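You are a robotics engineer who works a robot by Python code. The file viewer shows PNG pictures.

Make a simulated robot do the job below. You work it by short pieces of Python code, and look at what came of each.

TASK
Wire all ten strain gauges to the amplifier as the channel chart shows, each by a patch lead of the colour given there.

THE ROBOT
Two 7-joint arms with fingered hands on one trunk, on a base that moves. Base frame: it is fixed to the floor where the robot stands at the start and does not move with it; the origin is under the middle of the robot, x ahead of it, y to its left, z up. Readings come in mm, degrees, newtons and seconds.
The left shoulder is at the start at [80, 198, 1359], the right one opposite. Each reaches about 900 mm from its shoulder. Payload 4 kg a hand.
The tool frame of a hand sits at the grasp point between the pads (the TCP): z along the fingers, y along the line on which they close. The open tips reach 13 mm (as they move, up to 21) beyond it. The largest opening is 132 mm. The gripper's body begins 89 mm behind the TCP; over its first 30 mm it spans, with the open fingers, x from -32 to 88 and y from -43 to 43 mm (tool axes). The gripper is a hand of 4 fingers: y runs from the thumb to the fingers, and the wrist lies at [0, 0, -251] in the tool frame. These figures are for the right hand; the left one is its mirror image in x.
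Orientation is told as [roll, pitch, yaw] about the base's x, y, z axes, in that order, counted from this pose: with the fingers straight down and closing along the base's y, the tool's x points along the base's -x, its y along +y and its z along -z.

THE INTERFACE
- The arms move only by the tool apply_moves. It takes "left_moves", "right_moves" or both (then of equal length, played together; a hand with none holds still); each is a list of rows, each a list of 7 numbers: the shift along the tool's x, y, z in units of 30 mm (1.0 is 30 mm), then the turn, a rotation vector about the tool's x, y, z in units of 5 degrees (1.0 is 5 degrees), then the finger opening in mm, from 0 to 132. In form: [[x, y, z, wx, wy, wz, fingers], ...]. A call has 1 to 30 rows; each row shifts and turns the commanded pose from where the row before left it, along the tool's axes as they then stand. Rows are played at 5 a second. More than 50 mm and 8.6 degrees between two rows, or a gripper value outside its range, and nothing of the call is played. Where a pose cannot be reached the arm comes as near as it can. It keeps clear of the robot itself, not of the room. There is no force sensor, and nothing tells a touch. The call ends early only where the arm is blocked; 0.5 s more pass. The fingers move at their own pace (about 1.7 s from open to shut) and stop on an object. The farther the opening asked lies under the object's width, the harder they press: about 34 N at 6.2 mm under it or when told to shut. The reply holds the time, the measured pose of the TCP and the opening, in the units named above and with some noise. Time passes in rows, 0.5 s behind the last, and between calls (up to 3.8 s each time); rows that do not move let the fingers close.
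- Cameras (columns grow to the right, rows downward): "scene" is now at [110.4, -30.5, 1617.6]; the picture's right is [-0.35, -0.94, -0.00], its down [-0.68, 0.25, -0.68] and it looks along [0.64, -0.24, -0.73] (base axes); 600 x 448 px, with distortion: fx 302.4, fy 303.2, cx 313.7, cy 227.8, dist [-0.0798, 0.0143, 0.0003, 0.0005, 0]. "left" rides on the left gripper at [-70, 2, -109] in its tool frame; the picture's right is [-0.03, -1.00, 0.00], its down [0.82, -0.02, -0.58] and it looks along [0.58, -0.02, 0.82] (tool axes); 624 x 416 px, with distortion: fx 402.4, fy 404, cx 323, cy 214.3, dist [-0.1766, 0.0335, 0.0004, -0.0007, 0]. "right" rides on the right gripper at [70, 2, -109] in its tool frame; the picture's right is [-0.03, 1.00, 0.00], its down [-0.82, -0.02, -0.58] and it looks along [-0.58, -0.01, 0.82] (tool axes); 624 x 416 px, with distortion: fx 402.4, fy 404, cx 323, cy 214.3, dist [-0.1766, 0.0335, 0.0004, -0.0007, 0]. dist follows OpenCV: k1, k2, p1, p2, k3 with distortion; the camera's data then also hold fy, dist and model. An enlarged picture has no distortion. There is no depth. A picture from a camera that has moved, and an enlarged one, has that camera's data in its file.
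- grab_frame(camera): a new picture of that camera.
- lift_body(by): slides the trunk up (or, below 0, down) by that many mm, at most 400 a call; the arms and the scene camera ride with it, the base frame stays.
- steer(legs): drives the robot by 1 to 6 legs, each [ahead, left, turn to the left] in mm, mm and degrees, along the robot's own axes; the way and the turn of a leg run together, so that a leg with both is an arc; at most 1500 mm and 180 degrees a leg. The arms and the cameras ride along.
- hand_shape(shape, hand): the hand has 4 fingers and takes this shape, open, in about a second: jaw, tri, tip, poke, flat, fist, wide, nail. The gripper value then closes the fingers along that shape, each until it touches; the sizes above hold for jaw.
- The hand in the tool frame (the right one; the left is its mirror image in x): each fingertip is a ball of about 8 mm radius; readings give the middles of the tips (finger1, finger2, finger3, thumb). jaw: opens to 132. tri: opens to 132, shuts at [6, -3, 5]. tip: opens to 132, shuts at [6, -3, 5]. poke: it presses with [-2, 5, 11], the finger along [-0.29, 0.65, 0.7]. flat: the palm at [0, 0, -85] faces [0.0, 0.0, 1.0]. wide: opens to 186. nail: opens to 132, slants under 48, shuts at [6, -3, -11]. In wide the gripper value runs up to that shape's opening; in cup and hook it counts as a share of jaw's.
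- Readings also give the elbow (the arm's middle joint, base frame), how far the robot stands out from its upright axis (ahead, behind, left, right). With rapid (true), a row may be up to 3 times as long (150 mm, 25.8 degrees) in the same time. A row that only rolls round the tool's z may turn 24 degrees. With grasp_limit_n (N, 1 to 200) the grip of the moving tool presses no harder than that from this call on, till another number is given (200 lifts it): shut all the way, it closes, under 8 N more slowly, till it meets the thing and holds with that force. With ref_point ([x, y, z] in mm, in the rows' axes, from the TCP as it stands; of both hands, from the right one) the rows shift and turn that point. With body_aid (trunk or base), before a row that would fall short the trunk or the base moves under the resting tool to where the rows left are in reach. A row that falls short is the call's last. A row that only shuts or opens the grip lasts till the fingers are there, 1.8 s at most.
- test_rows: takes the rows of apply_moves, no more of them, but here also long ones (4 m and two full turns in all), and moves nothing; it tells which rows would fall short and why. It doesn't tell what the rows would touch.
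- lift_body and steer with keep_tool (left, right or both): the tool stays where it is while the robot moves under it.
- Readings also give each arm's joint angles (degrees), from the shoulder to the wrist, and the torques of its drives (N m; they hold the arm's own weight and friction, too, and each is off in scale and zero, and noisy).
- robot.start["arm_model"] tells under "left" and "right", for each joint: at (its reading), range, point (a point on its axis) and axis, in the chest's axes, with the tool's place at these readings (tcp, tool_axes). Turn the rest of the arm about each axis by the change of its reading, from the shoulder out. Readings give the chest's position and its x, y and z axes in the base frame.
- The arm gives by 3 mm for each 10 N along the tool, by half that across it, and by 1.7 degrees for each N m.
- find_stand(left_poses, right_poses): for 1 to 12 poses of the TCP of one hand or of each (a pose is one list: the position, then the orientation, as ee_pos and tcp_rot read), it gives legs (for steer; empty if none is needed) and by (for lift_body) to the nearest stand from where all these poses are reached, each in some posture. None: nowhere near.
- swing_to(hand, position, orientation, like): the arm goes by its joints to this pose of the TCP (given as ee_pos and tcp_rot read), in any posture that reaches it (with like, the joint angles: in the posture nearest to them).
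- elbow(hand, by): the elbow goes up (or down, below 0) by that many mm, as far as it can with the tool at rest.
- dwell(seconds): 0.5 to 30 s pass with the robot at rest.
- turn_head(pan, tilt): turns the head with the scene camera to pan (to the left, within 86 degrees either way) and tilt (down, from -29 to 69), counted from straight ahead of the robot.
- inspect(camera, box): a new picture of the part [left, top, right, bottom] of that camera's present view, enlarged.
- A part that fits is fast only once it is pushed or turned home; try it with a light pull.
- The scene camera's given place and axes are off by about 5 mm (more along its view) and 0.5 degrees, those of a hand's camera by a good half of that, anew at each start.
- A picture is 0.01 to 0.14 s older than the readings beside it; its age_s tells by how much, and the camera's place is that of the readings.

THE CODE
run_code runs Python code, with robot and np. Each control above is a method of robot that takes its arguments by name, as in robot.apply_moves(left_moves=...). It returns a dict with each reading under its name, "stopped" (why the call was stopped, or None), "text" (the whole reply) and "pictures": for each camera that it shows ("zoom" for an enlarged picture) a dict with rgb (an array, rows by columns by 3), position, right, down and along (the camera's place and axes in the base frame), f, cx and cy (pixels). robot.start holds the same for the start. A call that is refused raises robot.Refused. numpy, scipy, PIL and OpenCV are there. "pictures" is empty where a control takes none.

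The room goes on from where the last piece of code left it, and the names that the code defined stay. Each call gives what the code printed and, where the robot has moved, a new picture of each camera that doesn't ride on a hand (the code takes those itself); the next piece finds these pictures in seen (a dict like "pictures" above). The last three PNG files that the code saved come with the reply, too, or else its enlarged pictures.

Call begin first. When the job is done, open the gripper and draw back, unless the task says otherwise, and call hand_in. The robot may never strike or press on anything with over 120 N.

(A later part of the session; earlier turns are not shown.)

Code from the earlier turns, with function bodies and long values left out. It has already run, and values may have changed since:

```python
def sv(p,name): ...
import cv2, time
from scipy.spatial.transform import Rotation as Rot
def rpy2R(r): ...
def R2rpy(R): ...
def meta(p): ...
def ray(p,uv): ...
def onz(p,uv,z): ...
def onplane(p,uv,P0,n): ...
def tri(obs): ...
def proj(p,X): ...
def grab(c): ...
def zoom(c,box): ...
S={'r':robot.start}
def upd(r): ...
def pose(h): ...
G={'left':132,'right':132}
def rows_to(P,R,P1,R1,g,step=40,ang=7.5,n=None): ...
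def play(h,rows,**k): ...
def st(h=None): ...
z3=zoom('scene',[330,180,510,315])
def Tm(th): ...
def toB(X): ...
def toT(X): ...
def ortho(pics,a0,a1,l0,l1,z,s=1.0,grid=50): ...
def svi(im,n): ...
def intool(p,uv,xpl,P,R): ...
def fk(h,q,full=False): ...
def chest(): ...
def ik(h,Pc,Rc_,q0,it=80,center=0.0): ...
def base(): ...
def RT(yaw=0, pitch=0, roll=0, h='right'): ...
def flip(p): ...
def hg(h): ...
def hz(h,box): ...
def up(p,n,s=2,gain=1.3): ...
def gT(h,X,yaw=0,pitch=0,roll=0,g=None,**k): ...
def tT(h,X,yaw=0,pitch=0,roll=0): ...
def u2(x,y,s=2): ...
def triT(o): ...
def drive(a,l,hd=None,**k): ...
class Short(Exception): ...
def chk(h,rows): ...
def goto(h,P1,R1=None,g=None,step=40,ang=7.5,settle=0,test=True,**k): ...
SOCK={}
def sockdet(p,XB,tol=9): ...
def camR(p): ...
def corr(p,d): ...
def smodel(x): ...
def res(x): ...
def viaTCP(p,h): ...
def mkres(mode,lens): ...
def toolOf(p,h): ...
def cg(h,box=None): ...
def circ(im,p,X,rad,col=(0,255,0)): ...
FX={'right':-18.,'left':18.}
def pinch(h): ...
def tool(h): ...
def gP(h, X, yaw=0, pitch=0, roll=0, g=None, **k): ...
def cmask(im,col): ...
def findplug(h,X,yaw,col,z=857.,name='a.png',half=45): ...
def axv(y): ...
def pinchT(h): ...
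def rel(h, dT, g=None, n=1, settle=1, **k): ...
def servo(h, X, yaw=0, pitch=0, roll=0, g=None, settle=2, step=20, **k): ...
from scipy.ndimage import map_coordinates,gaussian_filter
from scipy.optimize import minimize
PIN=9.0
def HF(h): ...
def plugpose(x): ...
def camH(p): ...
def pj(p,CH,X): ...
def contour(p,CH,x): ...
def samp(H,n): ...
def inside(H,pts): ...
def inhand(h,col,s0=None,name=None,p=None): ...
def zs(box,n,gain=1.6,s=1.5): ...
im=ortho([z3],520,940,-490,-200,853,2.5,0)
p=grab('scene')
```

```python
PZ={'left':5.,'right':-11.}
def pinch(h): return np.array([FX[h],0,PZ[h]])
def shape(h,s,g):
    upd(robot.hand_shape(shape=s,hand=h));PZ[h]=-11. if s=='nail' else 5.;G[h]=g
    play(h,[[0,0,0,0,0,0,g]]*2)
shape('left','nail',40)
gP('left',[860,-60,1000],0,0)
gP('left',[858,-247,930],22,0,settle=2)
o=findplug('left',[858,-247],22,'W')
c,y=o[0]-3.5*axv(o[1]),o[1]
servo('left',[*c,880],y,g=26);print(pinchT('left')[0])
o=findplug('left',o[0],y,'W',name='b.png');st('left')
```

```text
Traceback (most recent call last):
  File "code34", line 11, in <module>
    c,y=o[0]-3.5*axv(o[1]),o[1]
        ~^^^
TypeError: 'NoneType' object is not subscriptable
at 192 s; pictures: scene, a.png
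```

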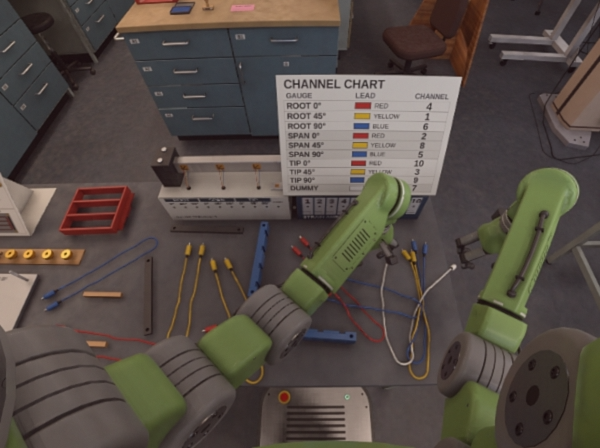

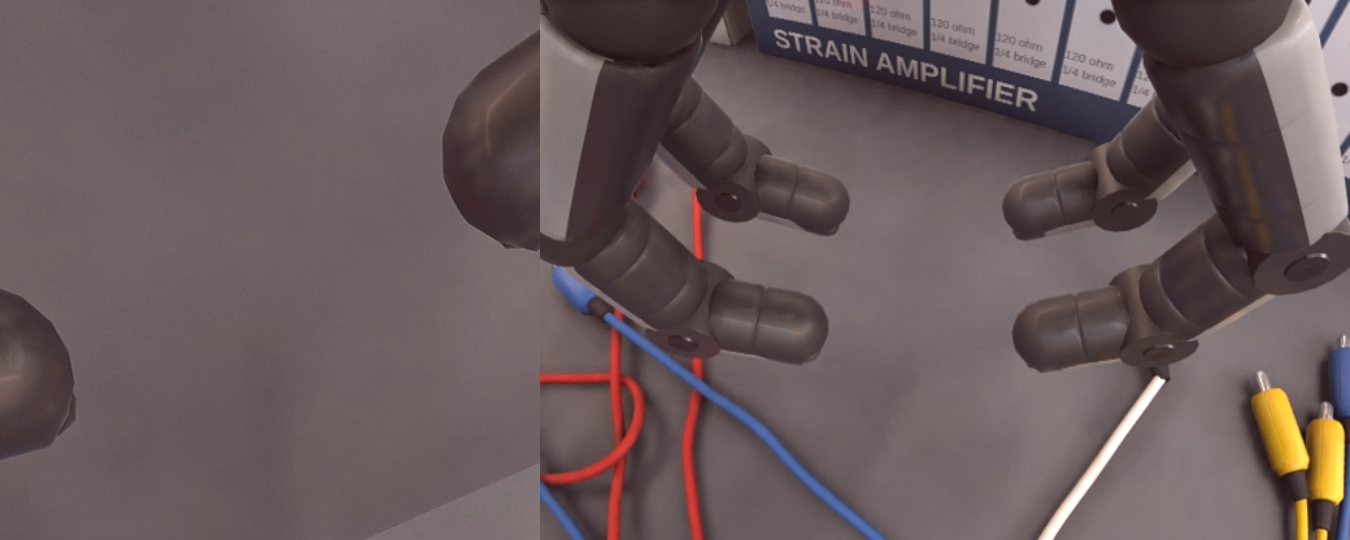

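```python
p0=cg('left');X=toT(onz(p0,((1165-540)/1.298,378/1.298),857));print(X)
c=X[:2]+25*axv(32)
gP('left',[*c,925],32,0,settle=2)
o=findplug('left',c,32,'W');st('left')
```

```text
[ 876.51 -335.21  857.  ]
plug [ 897.51 -323.39] yaw 26.6 L 32.3 W 13.3
left [703.1, -628.6, 915.8] [0.3, 0.4, -169.0] g 39.4 q [-44.5, 44.2, 8.3, 38.0, 144.5, 109.4, 131.6] elb [573.4, -345.1, 1197.8]
t 193.6 base [318.1, -252.2, -21.2] chest [318.9, -255.1, 1395.1]
at 194 s; pictures: scene, a.png
```

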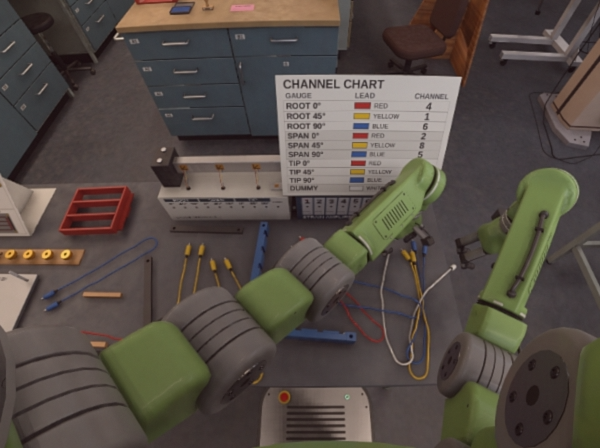

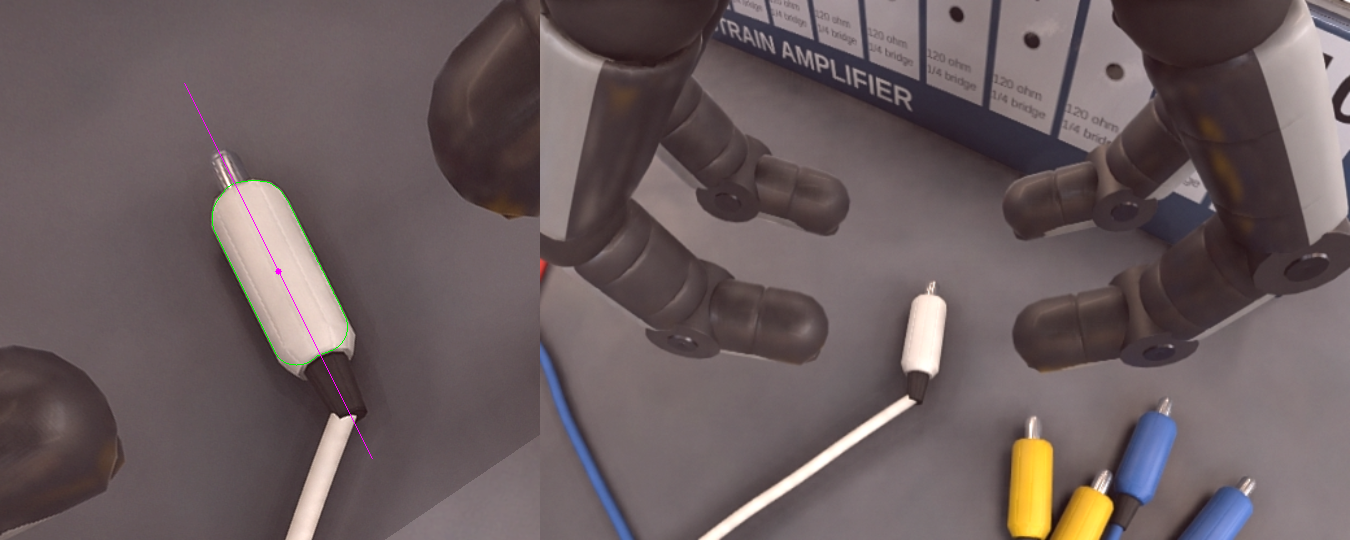

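```python
c,y=o[0]-3.5*axv(o[1]),o[1]
servo('left',[*c,880],y,-4,g=24);print(pinchT('left')[0])
servo('left',[*c,865],y,-4);print(pinchT('left')[0],c)
for i in range(4):
    rel('left',[0,0,-2],settle=2);print(pinchT('left')[0],S['r']['left_joint torques'],np.array(S['r']['left_fingertips'])[:,2])
up(cg('left'),'a.png')
```

```text
[ 895.24 -322.08  880.81]
[ 892.67 -325.42  865.86] [ 894.38 -324.95]
[ 892.76 -325.28  865.98] [-0.18, 19.98, 11.46, 5.38, 0.21, 0.41, 0.09] [-10.6 -10.  -10.2 -11.5]
[ 892.34 -325.12  864.85] [0.09, 20.35, 11.23, 5.43, 0.33, 0.2, 0.12] [-10.6 -10.  -10.2 -11.5]
[ 891.19 -325.64  863.29] [-0.46, 18.42, 10.3, 5.4, 0.31, 0.31, 0.05] [-10.6 -10.  -10.2 -11.5]
[ 891.99 -323.4   862.33] [-0.23, 17.36, 10.02, 4.34, 0.19, 0.33, 0.06] [-10.6 -10.  -10.2 -11.5]
at 200 s; pictures: scene, a.png
```

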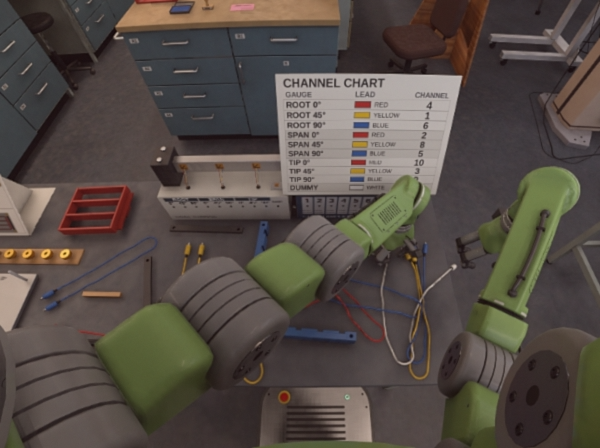

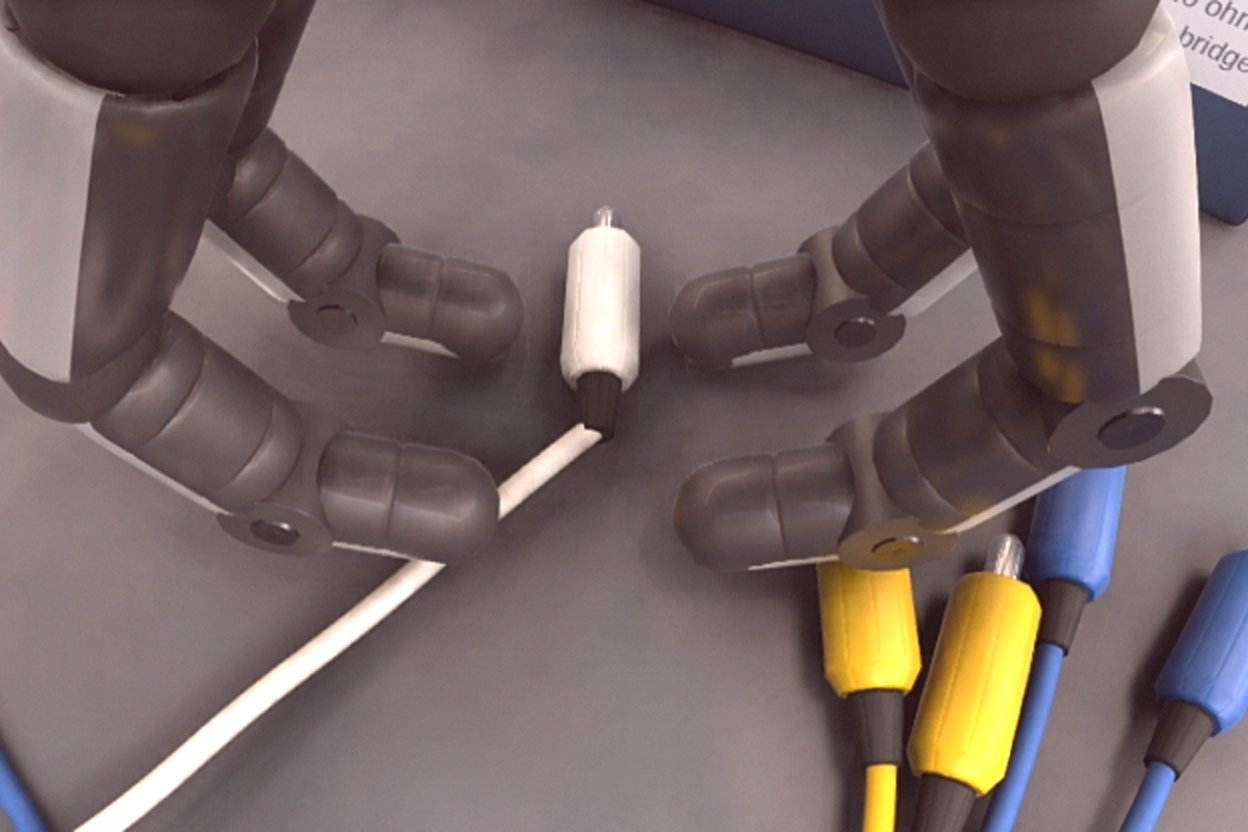

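```python
for i in range(1):
    rel('left',[0,0,-2],settle=2);print(pinchT('left')[0],S['r']['left_joint torques'],np.array(S['r']['left_fingertips'])[:,2])
r=rel('left',[0,0,0],g=0,settle=6,grasp_limit_n=5);print(r['t'],r['left_gripper_width'],r['left_fingertips'],pinchT('left')[0])
BX=[190,90,430,290]
pa=cg('left',BX)
r=rel('left',[0,0,32],n=4,settle=2);print(r['t'],r['left_gripper_width'],r['left_fingertips'],pinchT('left')[0])
pb=cg('left',BX)
r=upd(robot.dwell(seconds=6));print(r['t'],r['left_gripper_width'],r['left_fingertips'])
pc=cg('left',BX)
svi(np.clip(np.vstack([pa['rgb'],pb['rgb'],pc['rgb']])*1.5,0,255).astype(np.uint8),'a.png')
```

```text
[ 891.62 -325.61  861.52] [-0.41, 15.53, 8.06, 3.33, 0.2, 0.18, 0.12] [-10.7 -10.  -10.2 -11.5]
203.8 0.0 [[-18.1, 5.2, -11.6], [18.8, 11.4, -11.2], [18.2, -12.0, -11.2], [-18.4, -5.9, -8.3]] [ 892.34 -325.53  864.02]
205.1 0.0 [[-18.4, 4.9, -9.3], [18.8, 11.4, -11.2], [18.2, -12.0, -11.2], [-18.4, -5.9, -8.3]] [ 889.86 -325.23  890.2 ]
211.1 0.0 [[-18.4, 4.9, -9.3], [18.8, 11.4, -11.2], [18.2, -12.0, -11.2], [-18.4, -5.9, -8.3]]
at 211 s; pictures: scene, a.png
```

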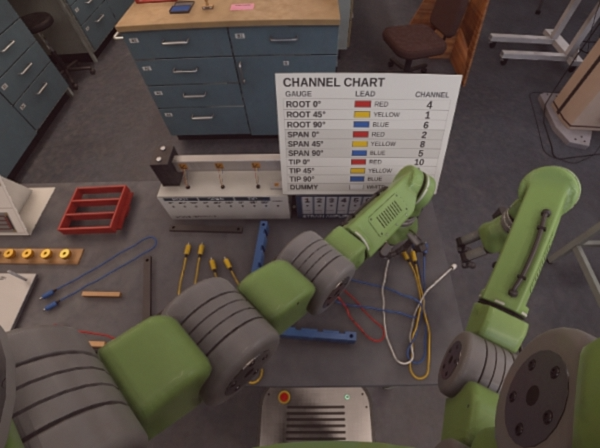

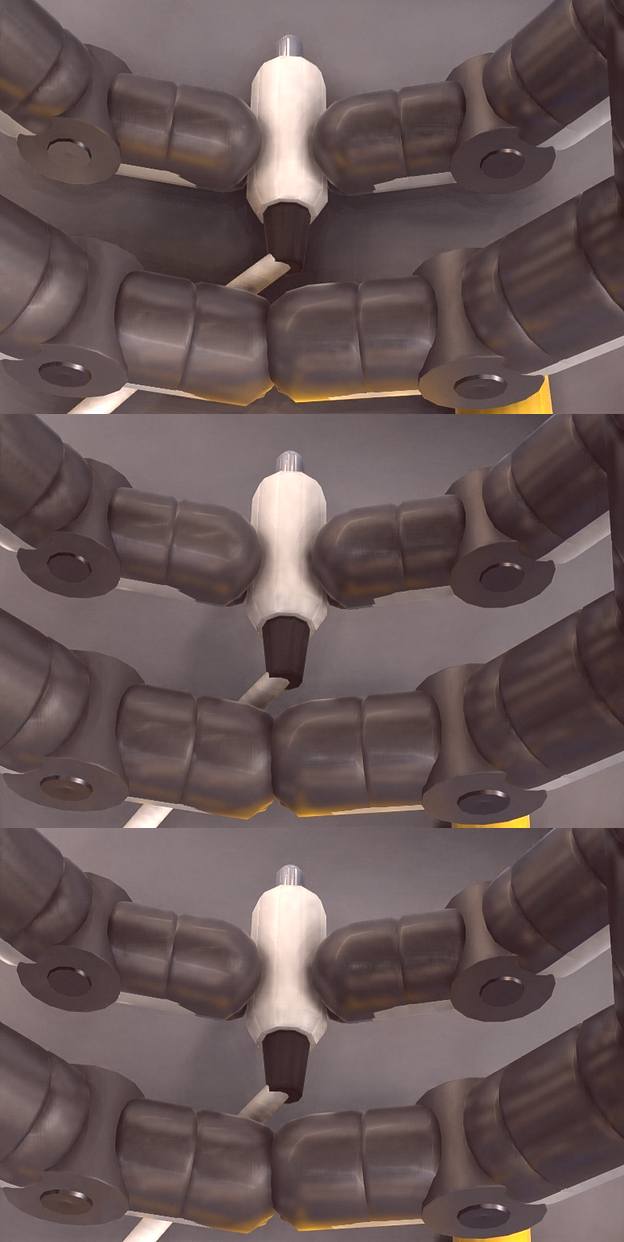

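```python
import inspect as _i
DZ0=-4.5
def inhand(h,s0=None,name=None,p=None,dz0=None,x0=None,quiet=False):
    dz0=DZ0 if dz0 is None else dz0
    if p is None:p=cg(h,[228,100,378,250] if PZ[h]<0 else [228,120,378,270])
    CH=camH(p);im=p['rgb'].astype(float);sc=p['f']/130
    pv=pj(p,CH,[0,0,0])[0][1]
    def grads(sg):
        g=np.stack([gaussian_filter(np.sqrt(im[...,k]+10),sg) for k in range(3)],0);return np.gradient(g,axis=2),np.gradient(g,axis=1)
    def score(x,GR):
        B,Rf,Pn=contour(p,CH,x);PT=[];NR=[];WT=[]
        for H,n,w in ((B,90,1),(Rf,40,1),(Pn,30,.8)):
            pts,nr=samp(H,n);ok=np.ones(n,bool)
            if H is B: ok=~inside(Rf,pts)&(abs(pts[:,1]-pv)>5.5*sc)
            if H is Pn: ok=~inside(B,pts)
            PT.append(pts);NR.append(nr);WT.append(w*np.linalg.norm(pts[1]-pts[0])/sc*ok)
        pts=np.vstack(PT);nr=np.vstack(NR);co=[pts[:,1],pts[:,0]]
        v=np.sqrt(sum((map_coordinates(GR[0][k],co,order=1)*nr[:,0]+map_coordinates(GR[1][k],co,order=1)*nr[:,1])**2 for k in range(3)))
        pr=(x[2]-dz0)**2/2/1.5**2+(0 if s0 is None else (x[0]-s0)**2/2/1.0**2)
        return -(np.concatenate(WT)*np.tanh(v/GR[2])).sum()+0.6*pr
    G1=(*grads(.5*sc),.25*9/sc);G2=(*grads(.15*sc),.6*9/sc)
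    if x0 is None:
        c=[(score([s,dy,dz0,0,pt],G1),s,dy,pt) for s in (np.arange(11,24,2) if s0 is None else [s0-1.5,s0,s0+1.5]) for pt in range(-16,50,8) for dy in (-1.5,0,1.5)]
        c.sort();starts=[np.array([s,dy,dz0,0,pt],float) for _,s,dy,pt in c[:2]]
    else: starts=[np.array(x0,float)]
    best=None
    for x in starts:
        for GR,k in ((G1,1),(G2,.4)):
            r=minimize(score,x,args=(GR,),method='Nelder-Mead',options=dict(initial_simplex=np.vstack([x,x+k*np.diag([1,1,1,2,4])]),xatol=.03,fatol=.02,maxfev=300));x=r.x
        if best is None or r.fun<best.fun:best=r
    x=best.x;F,ax,_,_=plugpose(x);tip=F+PIN*ax
    v=np.clip(im*1.5,0,255).astype(np.uint8)
    for H in contour(p,CH,x):cv2.polylines(v,[np.round(H*16).astype(np.int32)],True,(0,255,0),1,cv2.LINE_AA,4)
    if not quiet:print('%s s %.1f dy %.1f dz %.1f yaw %.1f pitch %.1f'%(h,*x),'tip',tip,'score %.0f'%-best.fun)
    if name:svi(v,name)
    return dict(x=x,tip=tip,ax=ax,p=p,v=v)
ia=inhand('left',p=pa);ic=inhand('left',p=pc);i2=inhand('left')
svi(np.hstack([q['v'][:410,170:420] for q in (ia,ic,i2)]),'a.png')
CH=camH(pc)
def hpl(p,uv,f):
    CH=camH(p);v=CH[1]@np.array([(uv[0]-p['cx'])/p['f'],(uv[1]-p['cy'])/p['f'],1]);return CH[0]+v*(f-CH[0][0])/v[0]
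print(hpl(pc,(69,981-828),-9),hpl(pc,(502,992-828),-9),hpl(pc,(69,1207-828),-45),hpl(pc,(484,1214-828),-45))
p0=cg('left');up(p0,'b.png')
```

```text
left s 20.3 dy -0.5 dz -7.2 yaw 1.4 pitch 3.5 tip [29.66  0.25 -5.44] score 55
left s 20.3 dy -0.4 dz -7.3 yaw 1.2 pitch 4.0 tip [29.71  0.22 -5.25] score 58
left s 20.3 dy -0.4 dz -7.3 yaw 1.0 pitch 3.6 tip [29.7   0.12 -5.46] score 58
[-9.   32.4   5.75] [ -9.   -33.34   5.86] [-45.    25.95   3.04] [-45.   -27.16   4.97]
at 211 s; pictures: a.png, b.png
```

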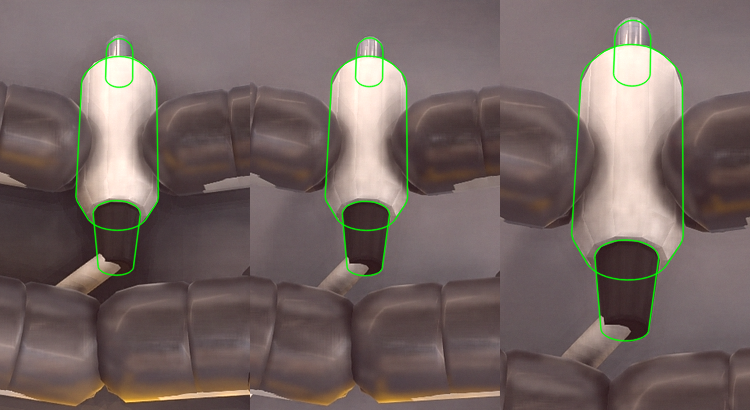

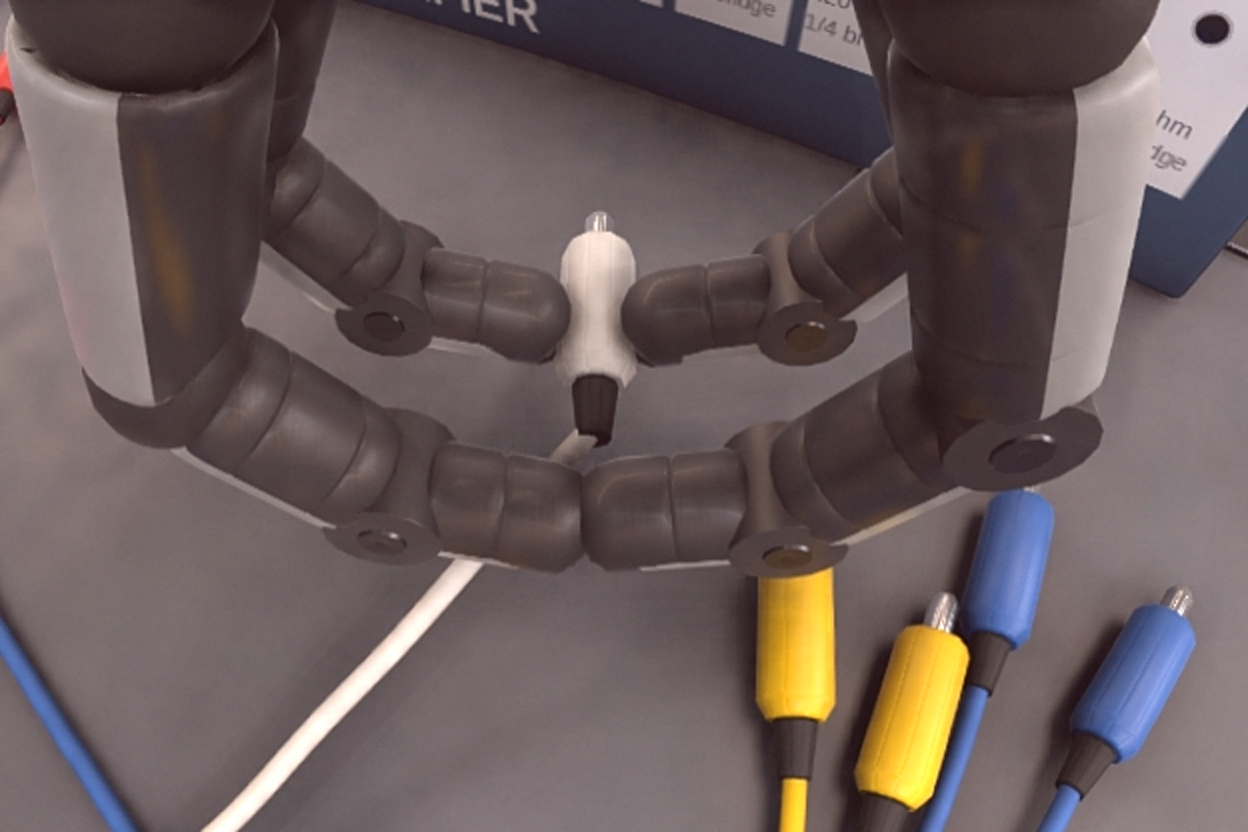

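```python
gP('left',[890,-280,945],10,-4,step=15,ang=4)
gP('left',[890,-160,950],0,-4,step=15,ang=4,settle=1)
i3=inhand('left',20.3,x0=i2['x']);svi(i3['v'],'a.png');print(S['r']['left_fingertips'])
zs([330,225,480,385],'b.png')
```

```text
left s 20.4 dy -0.4 dz -7.6 yaw 0.8 pitch 4.1 tip [29.89  0.01 -5.46] score 64
[[-18.4, 4.9, -9.3], [18.8, 11.4, -11.2], [18.2, -12.0, -11.2], [-18.4, -5.9, -8.3]]
at 216 s; pictures: scene, a.png, b.png
```

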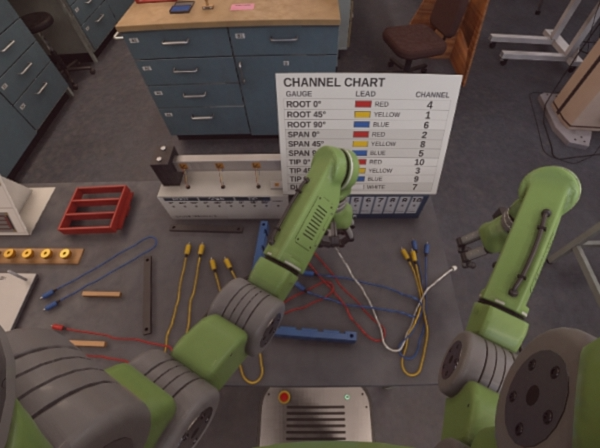

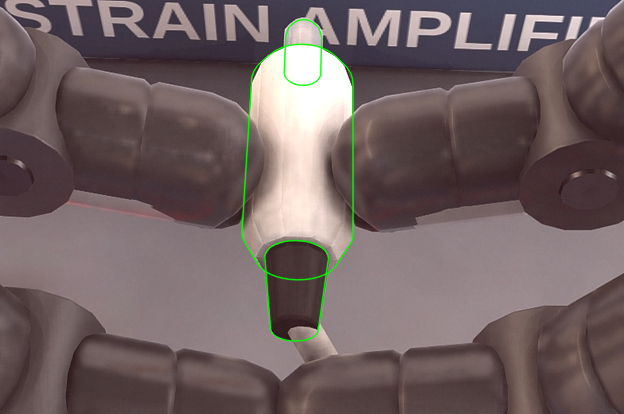

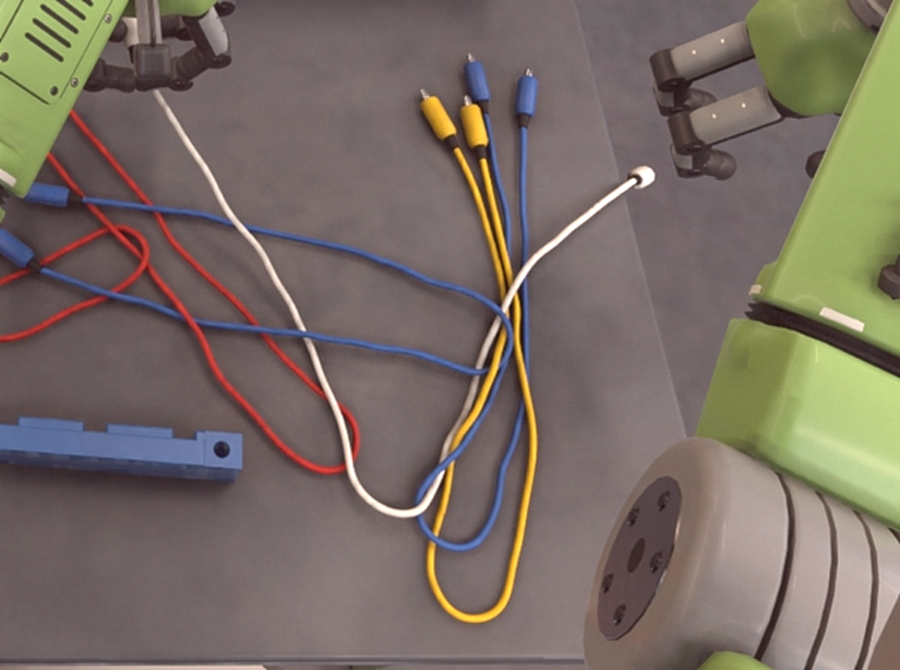

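```python
def alignR(h,ih,roll=0,pitch=0,yaw=0):
    R=RT(0,0,roll,h);a=R@HF(h)@ih['ax'];b=toB([np.cos(np.radians(pitch))*np.cos(np.radians(yaw)),np.cos(np.radians(pitch))*np.sin(np.radians(yaw)),np.sin(np.radians(pitch))])
    v=np.cross(a,b);return Rot.from_rotvec(v/(np.linalg.norm(v)+1e-12)*np.arcsin(np.linalg.norm(v))).as_matrix()@R
def tipT(h,ih,PR=None):
    P,R=tool(h) if PR is None else PR
    return toT(P+R@(pinch(h)+HF(h)@ih['tip']))
def tipto(h,ih,X,roll=0,pitch=0,yaw=0,step=15,ang=4,settle=2,**k):
    P,R=tool(h);R1=alignR(h,ih,roll,pitch,yaw);P1=toB(X)-R1@(pinch(h)+HF(h)@ih['tip'])
    rows=rows_to(P,R,P1,R1,G[h],step,ang);chk(h,rows)
    return play(h,rows+[[0,0,0,0,0,0,G[h]]]*settle,**k)
def panelview(p,k,half=14,s=14):
    # picture rectified onto the panel plane around socket k
    Sx=SOCK[k];n=int(2*half*s);jj,ii=np.meshgrid(np.arange(n),np.arange(n))
    X=np.stack([np.full(ii.shape,Sx[0]),Sx[1]+half-jj/s,Sx[2]+half-ii/s],-1).reshape(-1,3)
    Y=(toB(X)-p['position'])@camR(p);uv=(Y[:,:2]/Y[:,2:]*p['f']+[p['cx'],p['cy']]).reshape(n,n,2).astype(np.float32)
    return cv2.remap(p['rgb'],uv[...,0],uv[...,1],cv2.INTER_CUBIC)
def socksee(p,k,half=14,s=14,rad=3.35):
    im=panelview(p,k,half,s);g=gaussian_filter(im.astype(float).mean(2),1.5);gy,gx=np.gradient(g)
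    t=np.radians(np.linspace(-20,200,45));nx,ny=np.cos(t),-np.sin(t)
    def sc(c,r=rad):
        co=[c[1]+r*s*ny,c[0]+r*s*nx];v=map_coordinates(gx,co,order=1)*nx+map_coordinates(gy,co,order=1)*ny
        return -np.tanh(v/3).mean()
    cs=[(sc((x,y)),x,y) for x in np.arange(half-6,half+6.1,.3)*s for y in np.arange(half-6,half+6.1,.3)*s];b=min(cs)
    r=minimize(lambda v:sc(v[:2],v[2]/s)+.002*(v[2]-rad*s)**2,[b[1],b[2],rad*s],method='Nelder-Mead',options=dict(initial_simplex=np.array([b[1],b[2],rad*s])+np.vstack([np.zeros(3),2*np.eye(3)]),xatol=.1));c=r.x
    X=SOCK[k]+[0,half-c[0]/s,half-c[1]/s]
    v=np.clip(im*1.4,0,255).astype(np.uint8);cv2.circle(v,(int(c[0]*16),int(c[1]*16)),int(c[2]*16),(0,255,0),1,cv2.LINE_AA,4)
    return X,-r.fun,c[2]/s,v
def look(h,k,ih,name='a.png',refit=True):
    p=cg(h,[215,62,395,232] if PZ[h]<0 else [215,85,395,255])
    if refit: ih=inhand(h,ih.get('s0',ih['x'][0]),p=p,x0=ih['x'],dz0=ih.get('dz0',ih['x'][2]))|{q:ih[q] for q in('s0','dz0') if q in ih}
    X,q,rad,v=socksee(p,k);tp=tipT(h,ih,p['tool']);ax=toT(p['tool'][1]@HF(h)@ih['ax'])
    print(k,'seen-nom',(X-SOCK[k])[1:],'q %.2f r %.2f'%(q,rad),'socket-tip',X-tp,'axis yaw/pitch',np.degrees(np.arcsin(ax[1:])))
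    V=ih['v'] if refit else np.clip(p['rgb']*1.5,0,255).astype(np.uint8)
    if name:svi(np.hstack([V,cv2.resize(v,(V.shape[0],V.shape[0]))]),name)
    return ih,X,X-tp
ih=i3|{'s0':20.3,'dz0':-7.3}
k='G10'
gP('left',[915,-50,945],0,-4,step=15)
tipto('left',ih,SOCK[k]+[-15,0,0])
ih,X,e=look('left',k,ih);up(cg('left'),'b.png')
```

```text
left s 20.5 dy -0.4 dz -7.8 yaw 0.9 pitch 3.7 tip [29.91  0.1  -5.85] score 58
G10 seen-nom [-0.41 -0.89] q 0.99 r 3.34 socket-tip [15.99  0.58 -1.02] axis yaw/pitch [ 0.16 -0.6 ]
at 220 s; pictures: scene, a.png, b.png
```

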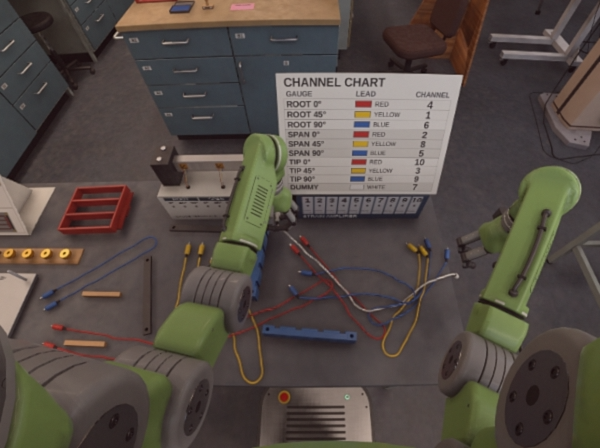

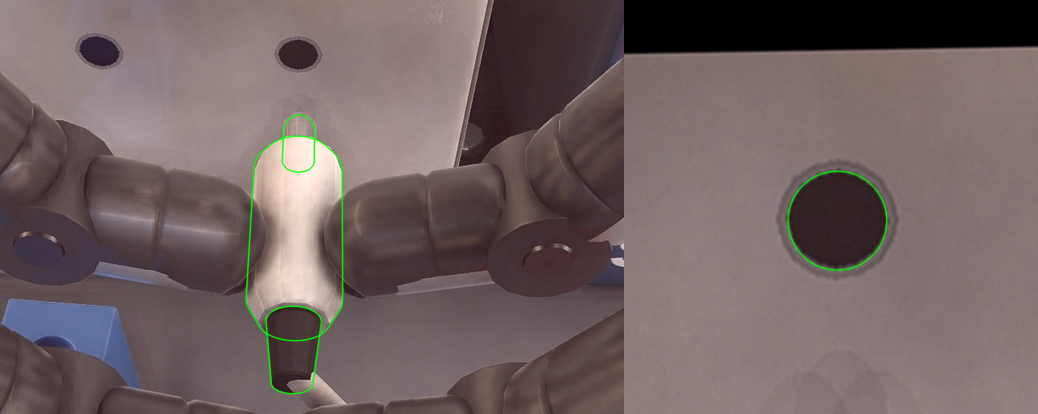

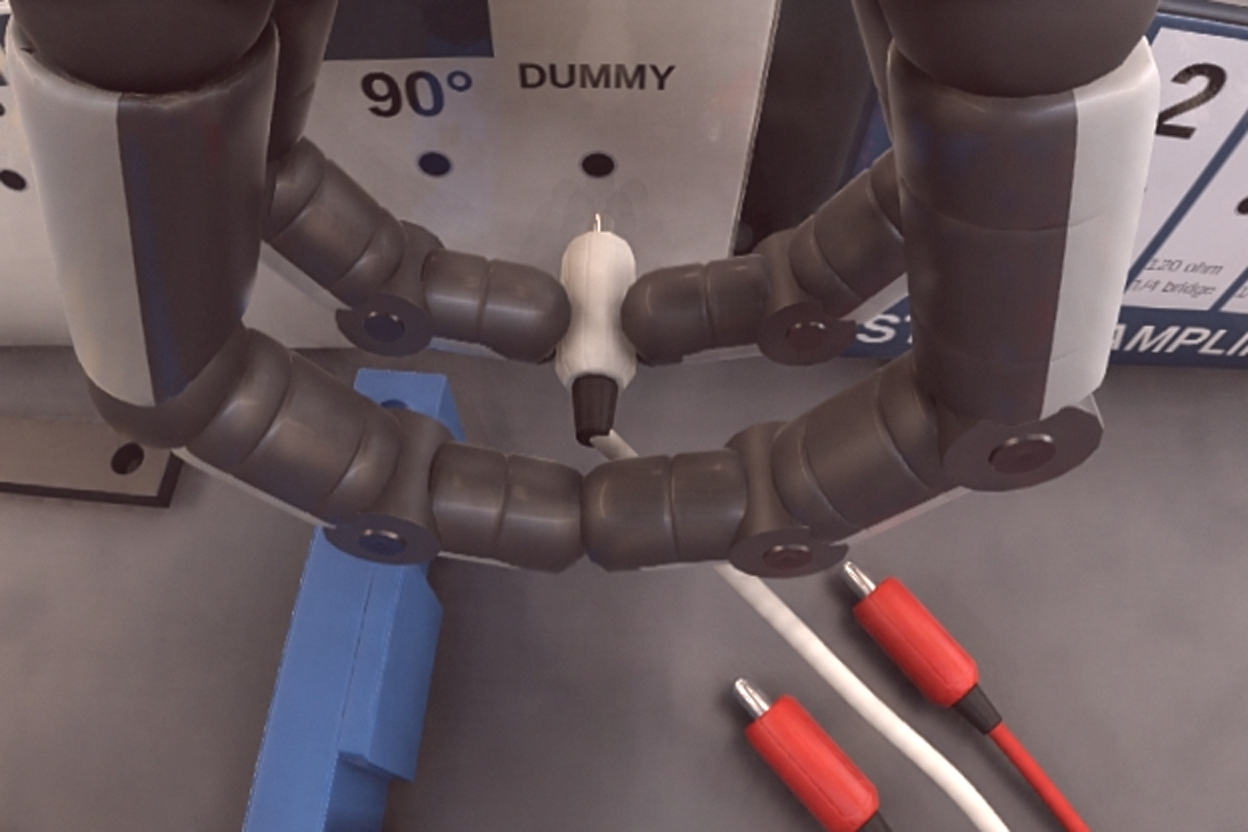

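```python
rel('left',[e[0]-4,e[1],e[2]],n=2,settle=2)
ih,X,e=look('left',k,ih)
rel('left',[0,e[1],e[2]],n=1,settle=1) if max(abs(e[1:]))>.4 else None
ims=[]
for i in range(5):
    r=rel('left',[3,0,0],settle=1)
    q=inhand('left',20.3,x0=ih['x'],dz0=-7.3);print(tipT('left',q,q['p']['tool'])-SOCK[k],tipT('left',ih,q['p']['tool'])-SOCK[k],r['left_joint torques'])
    ims.append(np.clip(q['p']['rgb'][:,190:420]*1.5,0,255).astype(np.uint8))
svi(np.hstack(ims),'b.png')
```

```text
left s 20.3 dy -0.4 dz -7.3 yaw 1.0 pitch 3.7 tip [29.73  0.16 -5.45] score 57
G10 seen-nom [0.37 0.14] q 0.99 r 3.33 socket-tip [ 3.86 -0.15  0.22] axis yaw/pitch [ 0.21 -0.67]
left s 20.4 dy -0.4 dz -7.7 yaw 0.8 pitch 4.6 tip [29.96  0.03 -5.31] score 57
[ 0.29 -0.29 -0.61] [ 0.05 -0.15 -0.74] [-0.53, 15.04, 12.21, 6.61, 0.11, 0.26, 0.04]
left s 20.4 dy -0.4 dz -9.1 yaw -0.0 pitch 6.5 tip [30.25 -0.42 -5.71] score 58
[ 2.17  0.05 -0.79] [ 1.68  0.64 -0.5 ] [0.39, 16.46, 12.42, 6.73, 0.03, -0.23, 0.12]
left s 17.2 dy -0.3 dz -9.5 yaw 0.7 pitch 8.6 tip [27.34  0.01 -5.47] score 57
[1.72 0.05 0.45] [4.1  0.17 0.28] [0.11, 16.66, 12.19, 6.72, 0.21, -0.03, 0.13]
left s 20.0 dy -0.4 dz -8.0 yaw 3.2 pitch -0.3 tip [28.96  1.27 -8.17] score 21
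[ 6.68  2.15 -4.92] [ 7.63  1.03 -2.27] [-0.04, 16.01, 12.71, 6.7, 0.14, -0.04, 0.17]
left s 19.9 dy -3.5 dz -5.8 yaw 9.4 pitch -10.9 tip [ 27.52   0.99 -11.16] score 13
[ 7.94  2.49 -6.44] [10.56  1.65 -0.93] [0.06, 15.19, 11.63, 6.38, 0.24, 0.34, 0.14]
at 224 s; pictures: scene, a.png, b.png
```

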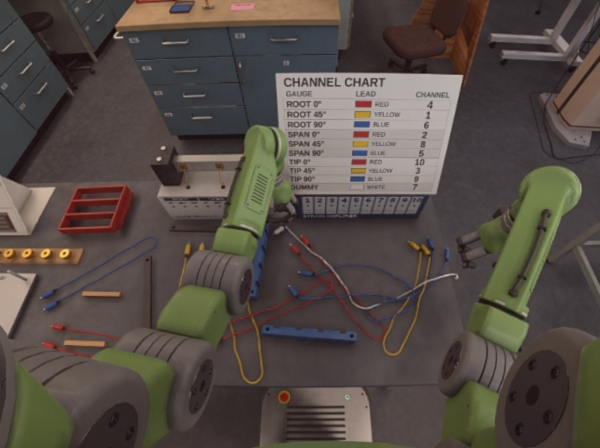

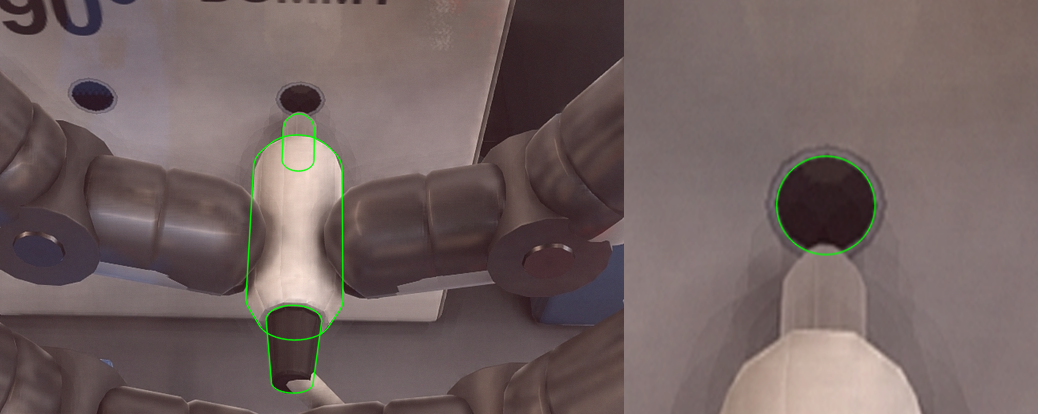

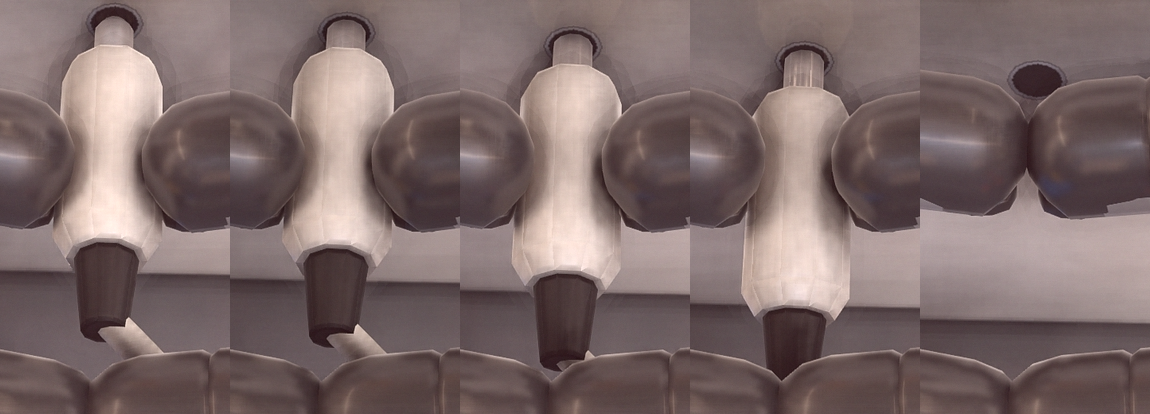

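```python
rel('left',[-60,0,25],n=4,g=40)
gP('left',[900,-40,960],0,0,settle=1)
up(cg('left'),'a.png')
gT('left',[850,200,1020],0,0)
zs([230,200,480,385],'b.png',s=2)
```

```text
at 229 s; pictures: scene, a.png, b.png
```

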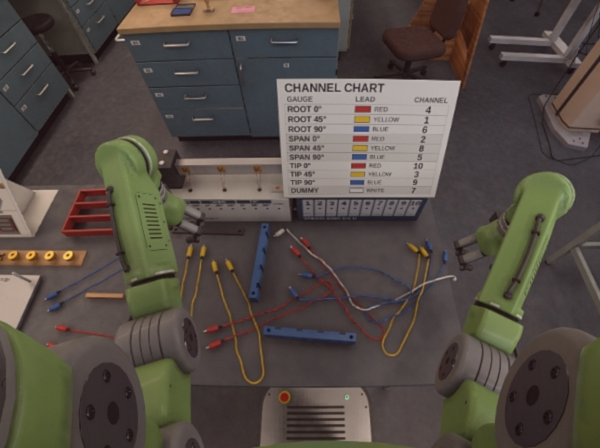

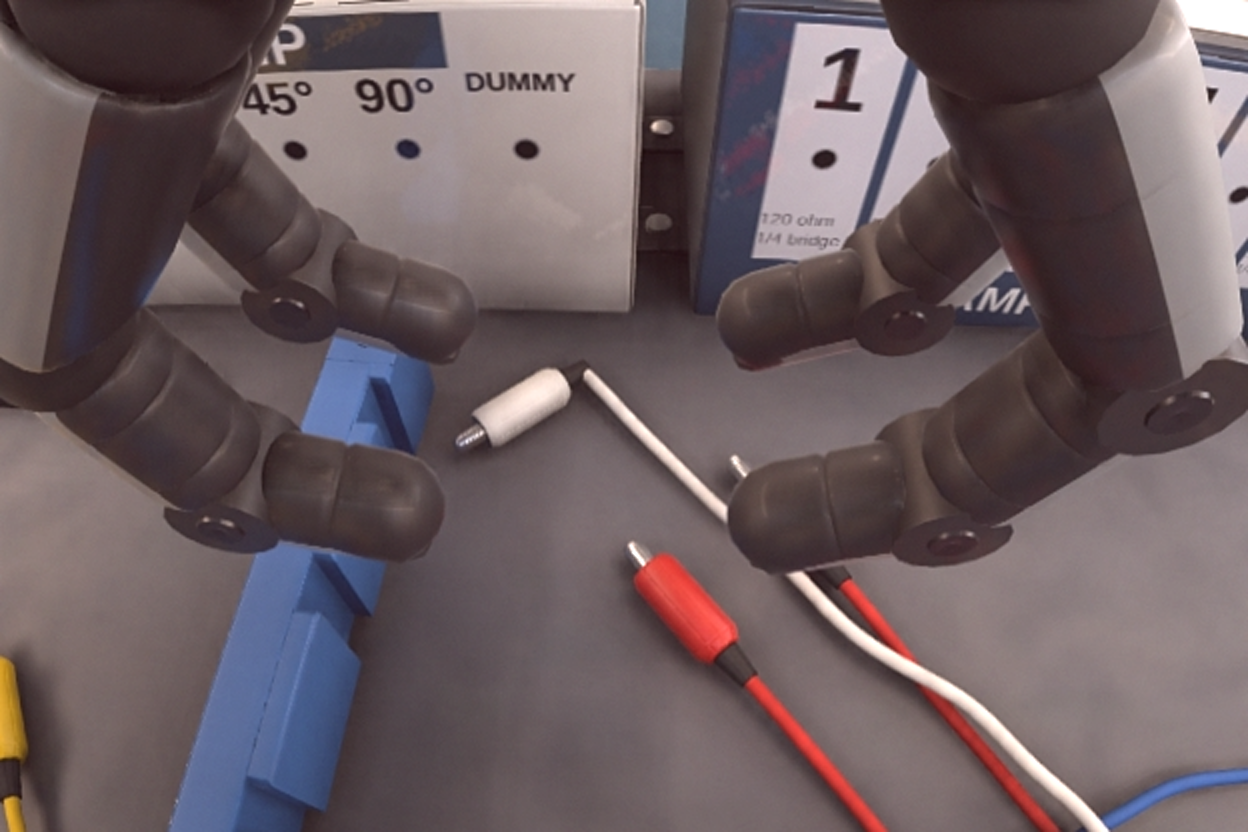

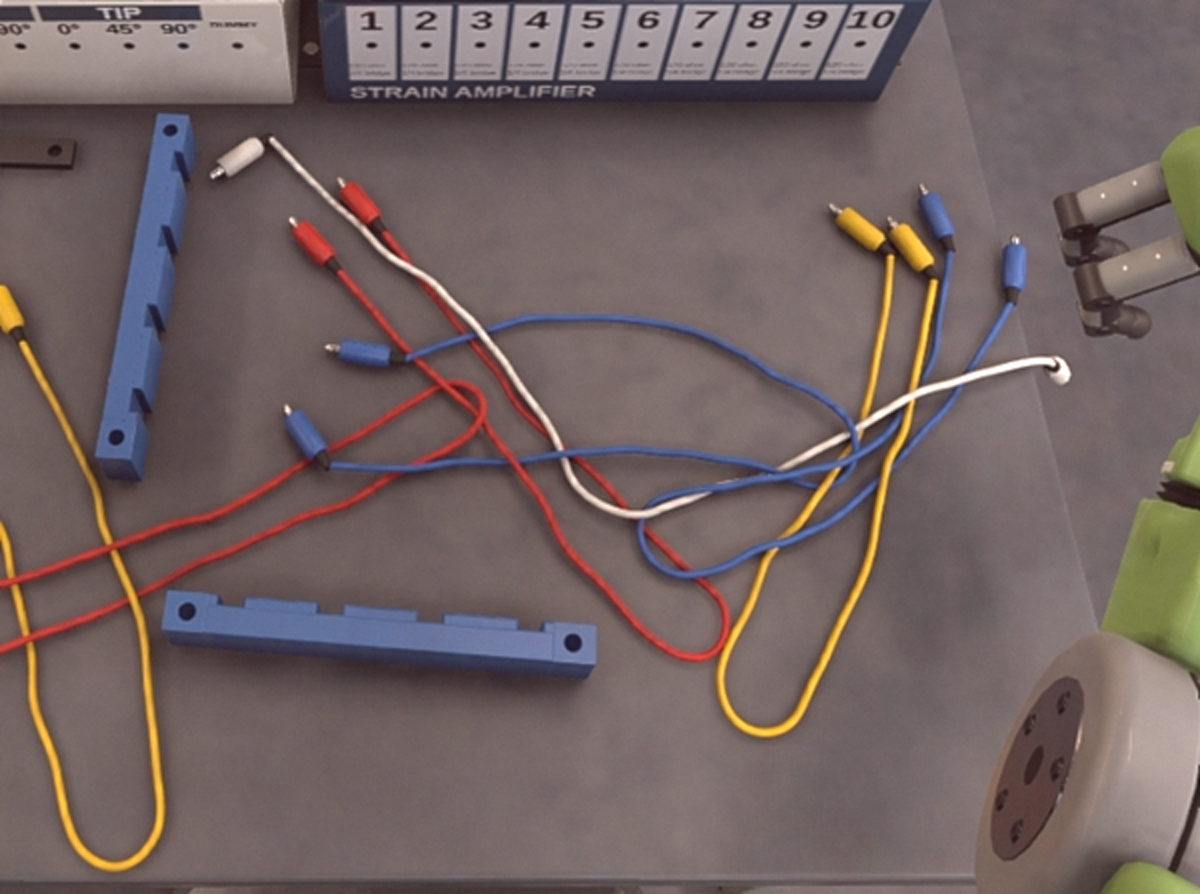

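```python
def descend(h,c,y,pitch=0,zc=859.,g=None,press=1.5):
    servo(h,[*c,zc+6],y,pitch,g=g,step=10,settle=2)
    X=pinchT(h)[0];d=np.r_[c,zc+1]-X
    rel(h,d,settle=1);rel(h,[0,0,-1-press],settle=1)
    print('down',pinchT(h)[0],'aim',c,S['r'][h+'_joint torques'])
shape('left','jaw',40)
gP('left',[880,-62,950],30,0)
gP('left',[882,-62,915],33,0,settle=2)
o=findplug('left',[885,-62],33,'R')
c,y=o[0]-4*axv(o[1]),o[1]
servo('left',[*c,882],y,g=24)
o=findplug('left',o[0],y,'R',name='b.png')
```

```text
plug [889.82 -64.06] yaw 40.7 L 32.1 W 13.5
plug [890.94 -64.83] yaw 40.4 L 32.6 W 13.3
at 237 s; pictures: scene, a.png, b.png
```

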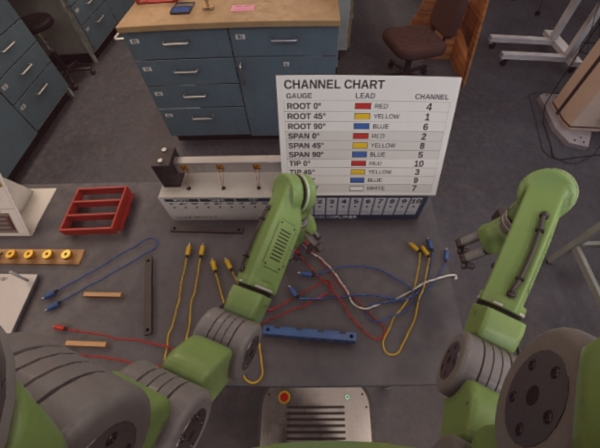

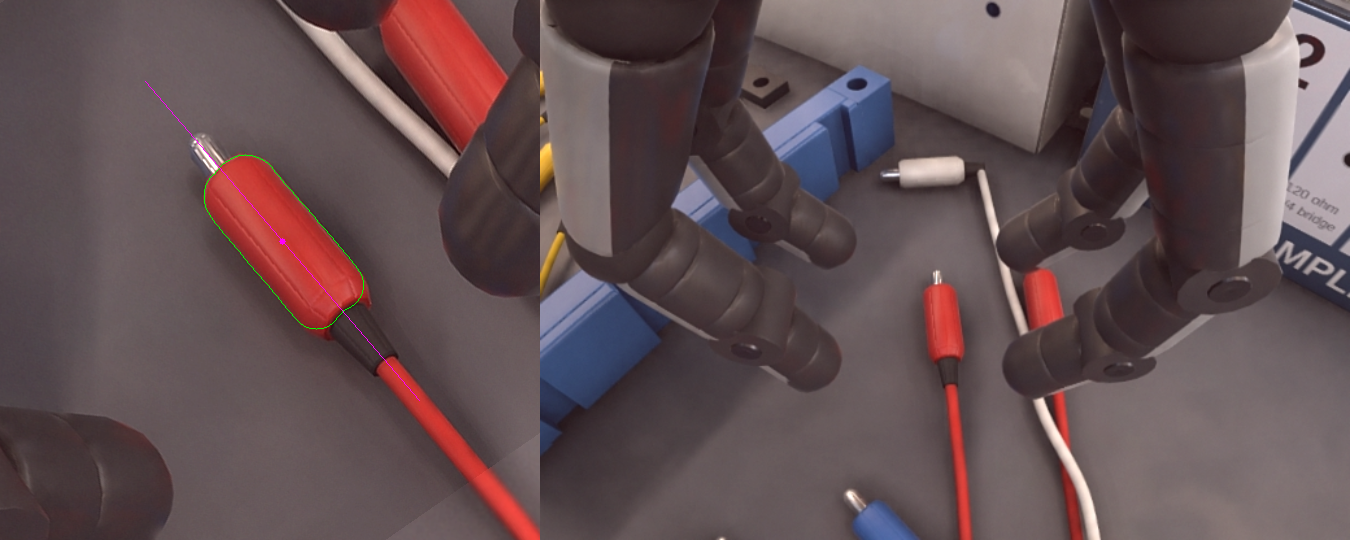

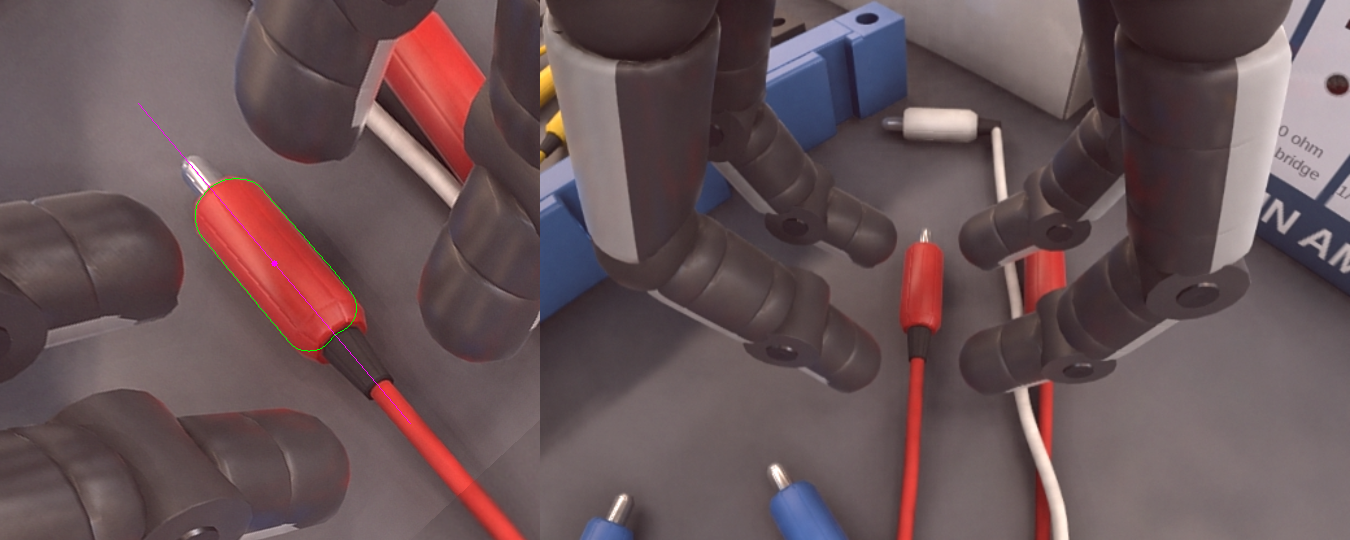

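```python
c,y=o[0]-4*axv(o[1]),o[1]
descend('left',c,y,g=21,press=2)
r=rel('left',[0,0,0],g=0,settle=6,grasp_limit_n=5);print(r['t'],r['left_gripper_width'],r['left_fingertips'],pinchT('left')[0])
j0=inhand('left',17,dz0=-2)
r=rel('left',[0,0,27],n=4,settle=1);print(r['t'],r['left_gripper_width'],r['left_fingertips'],pinchT('left')[0])
j1=inhand('left',17,dz0=-2,x0=j0['x'])
r=upd(robot.dwell(seconds=10));print(r['t'],r['left_gripper_width'],r['left_fingertips'])
j2=inhand('left',17,dz0=-2,x0=j1['x'])
svi(np.hstack([q['v'][:,110:500] for q in (j0,j1,j2)]),'a.png')
```

```text
down [888.4  -68.65 859.91] aim [887.9  -67.42] [-0.06, 9.85, 7.01, 4.15, 0.24, 0.0, 0.12]
241.3 0.9 [[-17.9, 7.7, 5.0], [18.0, 12.9, 5.1], [18.5, -12.1, 5.8], [-18.0, -7.0, 6.1]] [889.24 -68.11 859.67]
left s 16.8 dy -0.4 dz -4.3 yaw 0.6 pitch -0.3 tip [25.74 -0.17 -4.47] score 42
242.6 0.3 [[-17.9, 7.7, 5.0], [18.0, 12.9, 5.1], [18.5, -12.1, 5.8], [-18.0, -7.0, 6.1]] [888.02 -68.36 883.98]
left s 17.8 dy -0.4 dz -6.0 yaw 0.8 pitch 1.7 tip [26.99 -0.05 -5.26] score 50
253.8 0.3 [[-17.9, 7.7, 5.0], [18.3, 12.1, 5.2], [18.5, -12.1, 5.8], [-18.0, -7.0, 6.1]]
left s 17.9 dy -0.6 dz -6.5 yaw -0.3 pitch 0.7 tip [26.95 -0.76 -6.22] score 50
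at 254 s; pictures: scene, a.png
```

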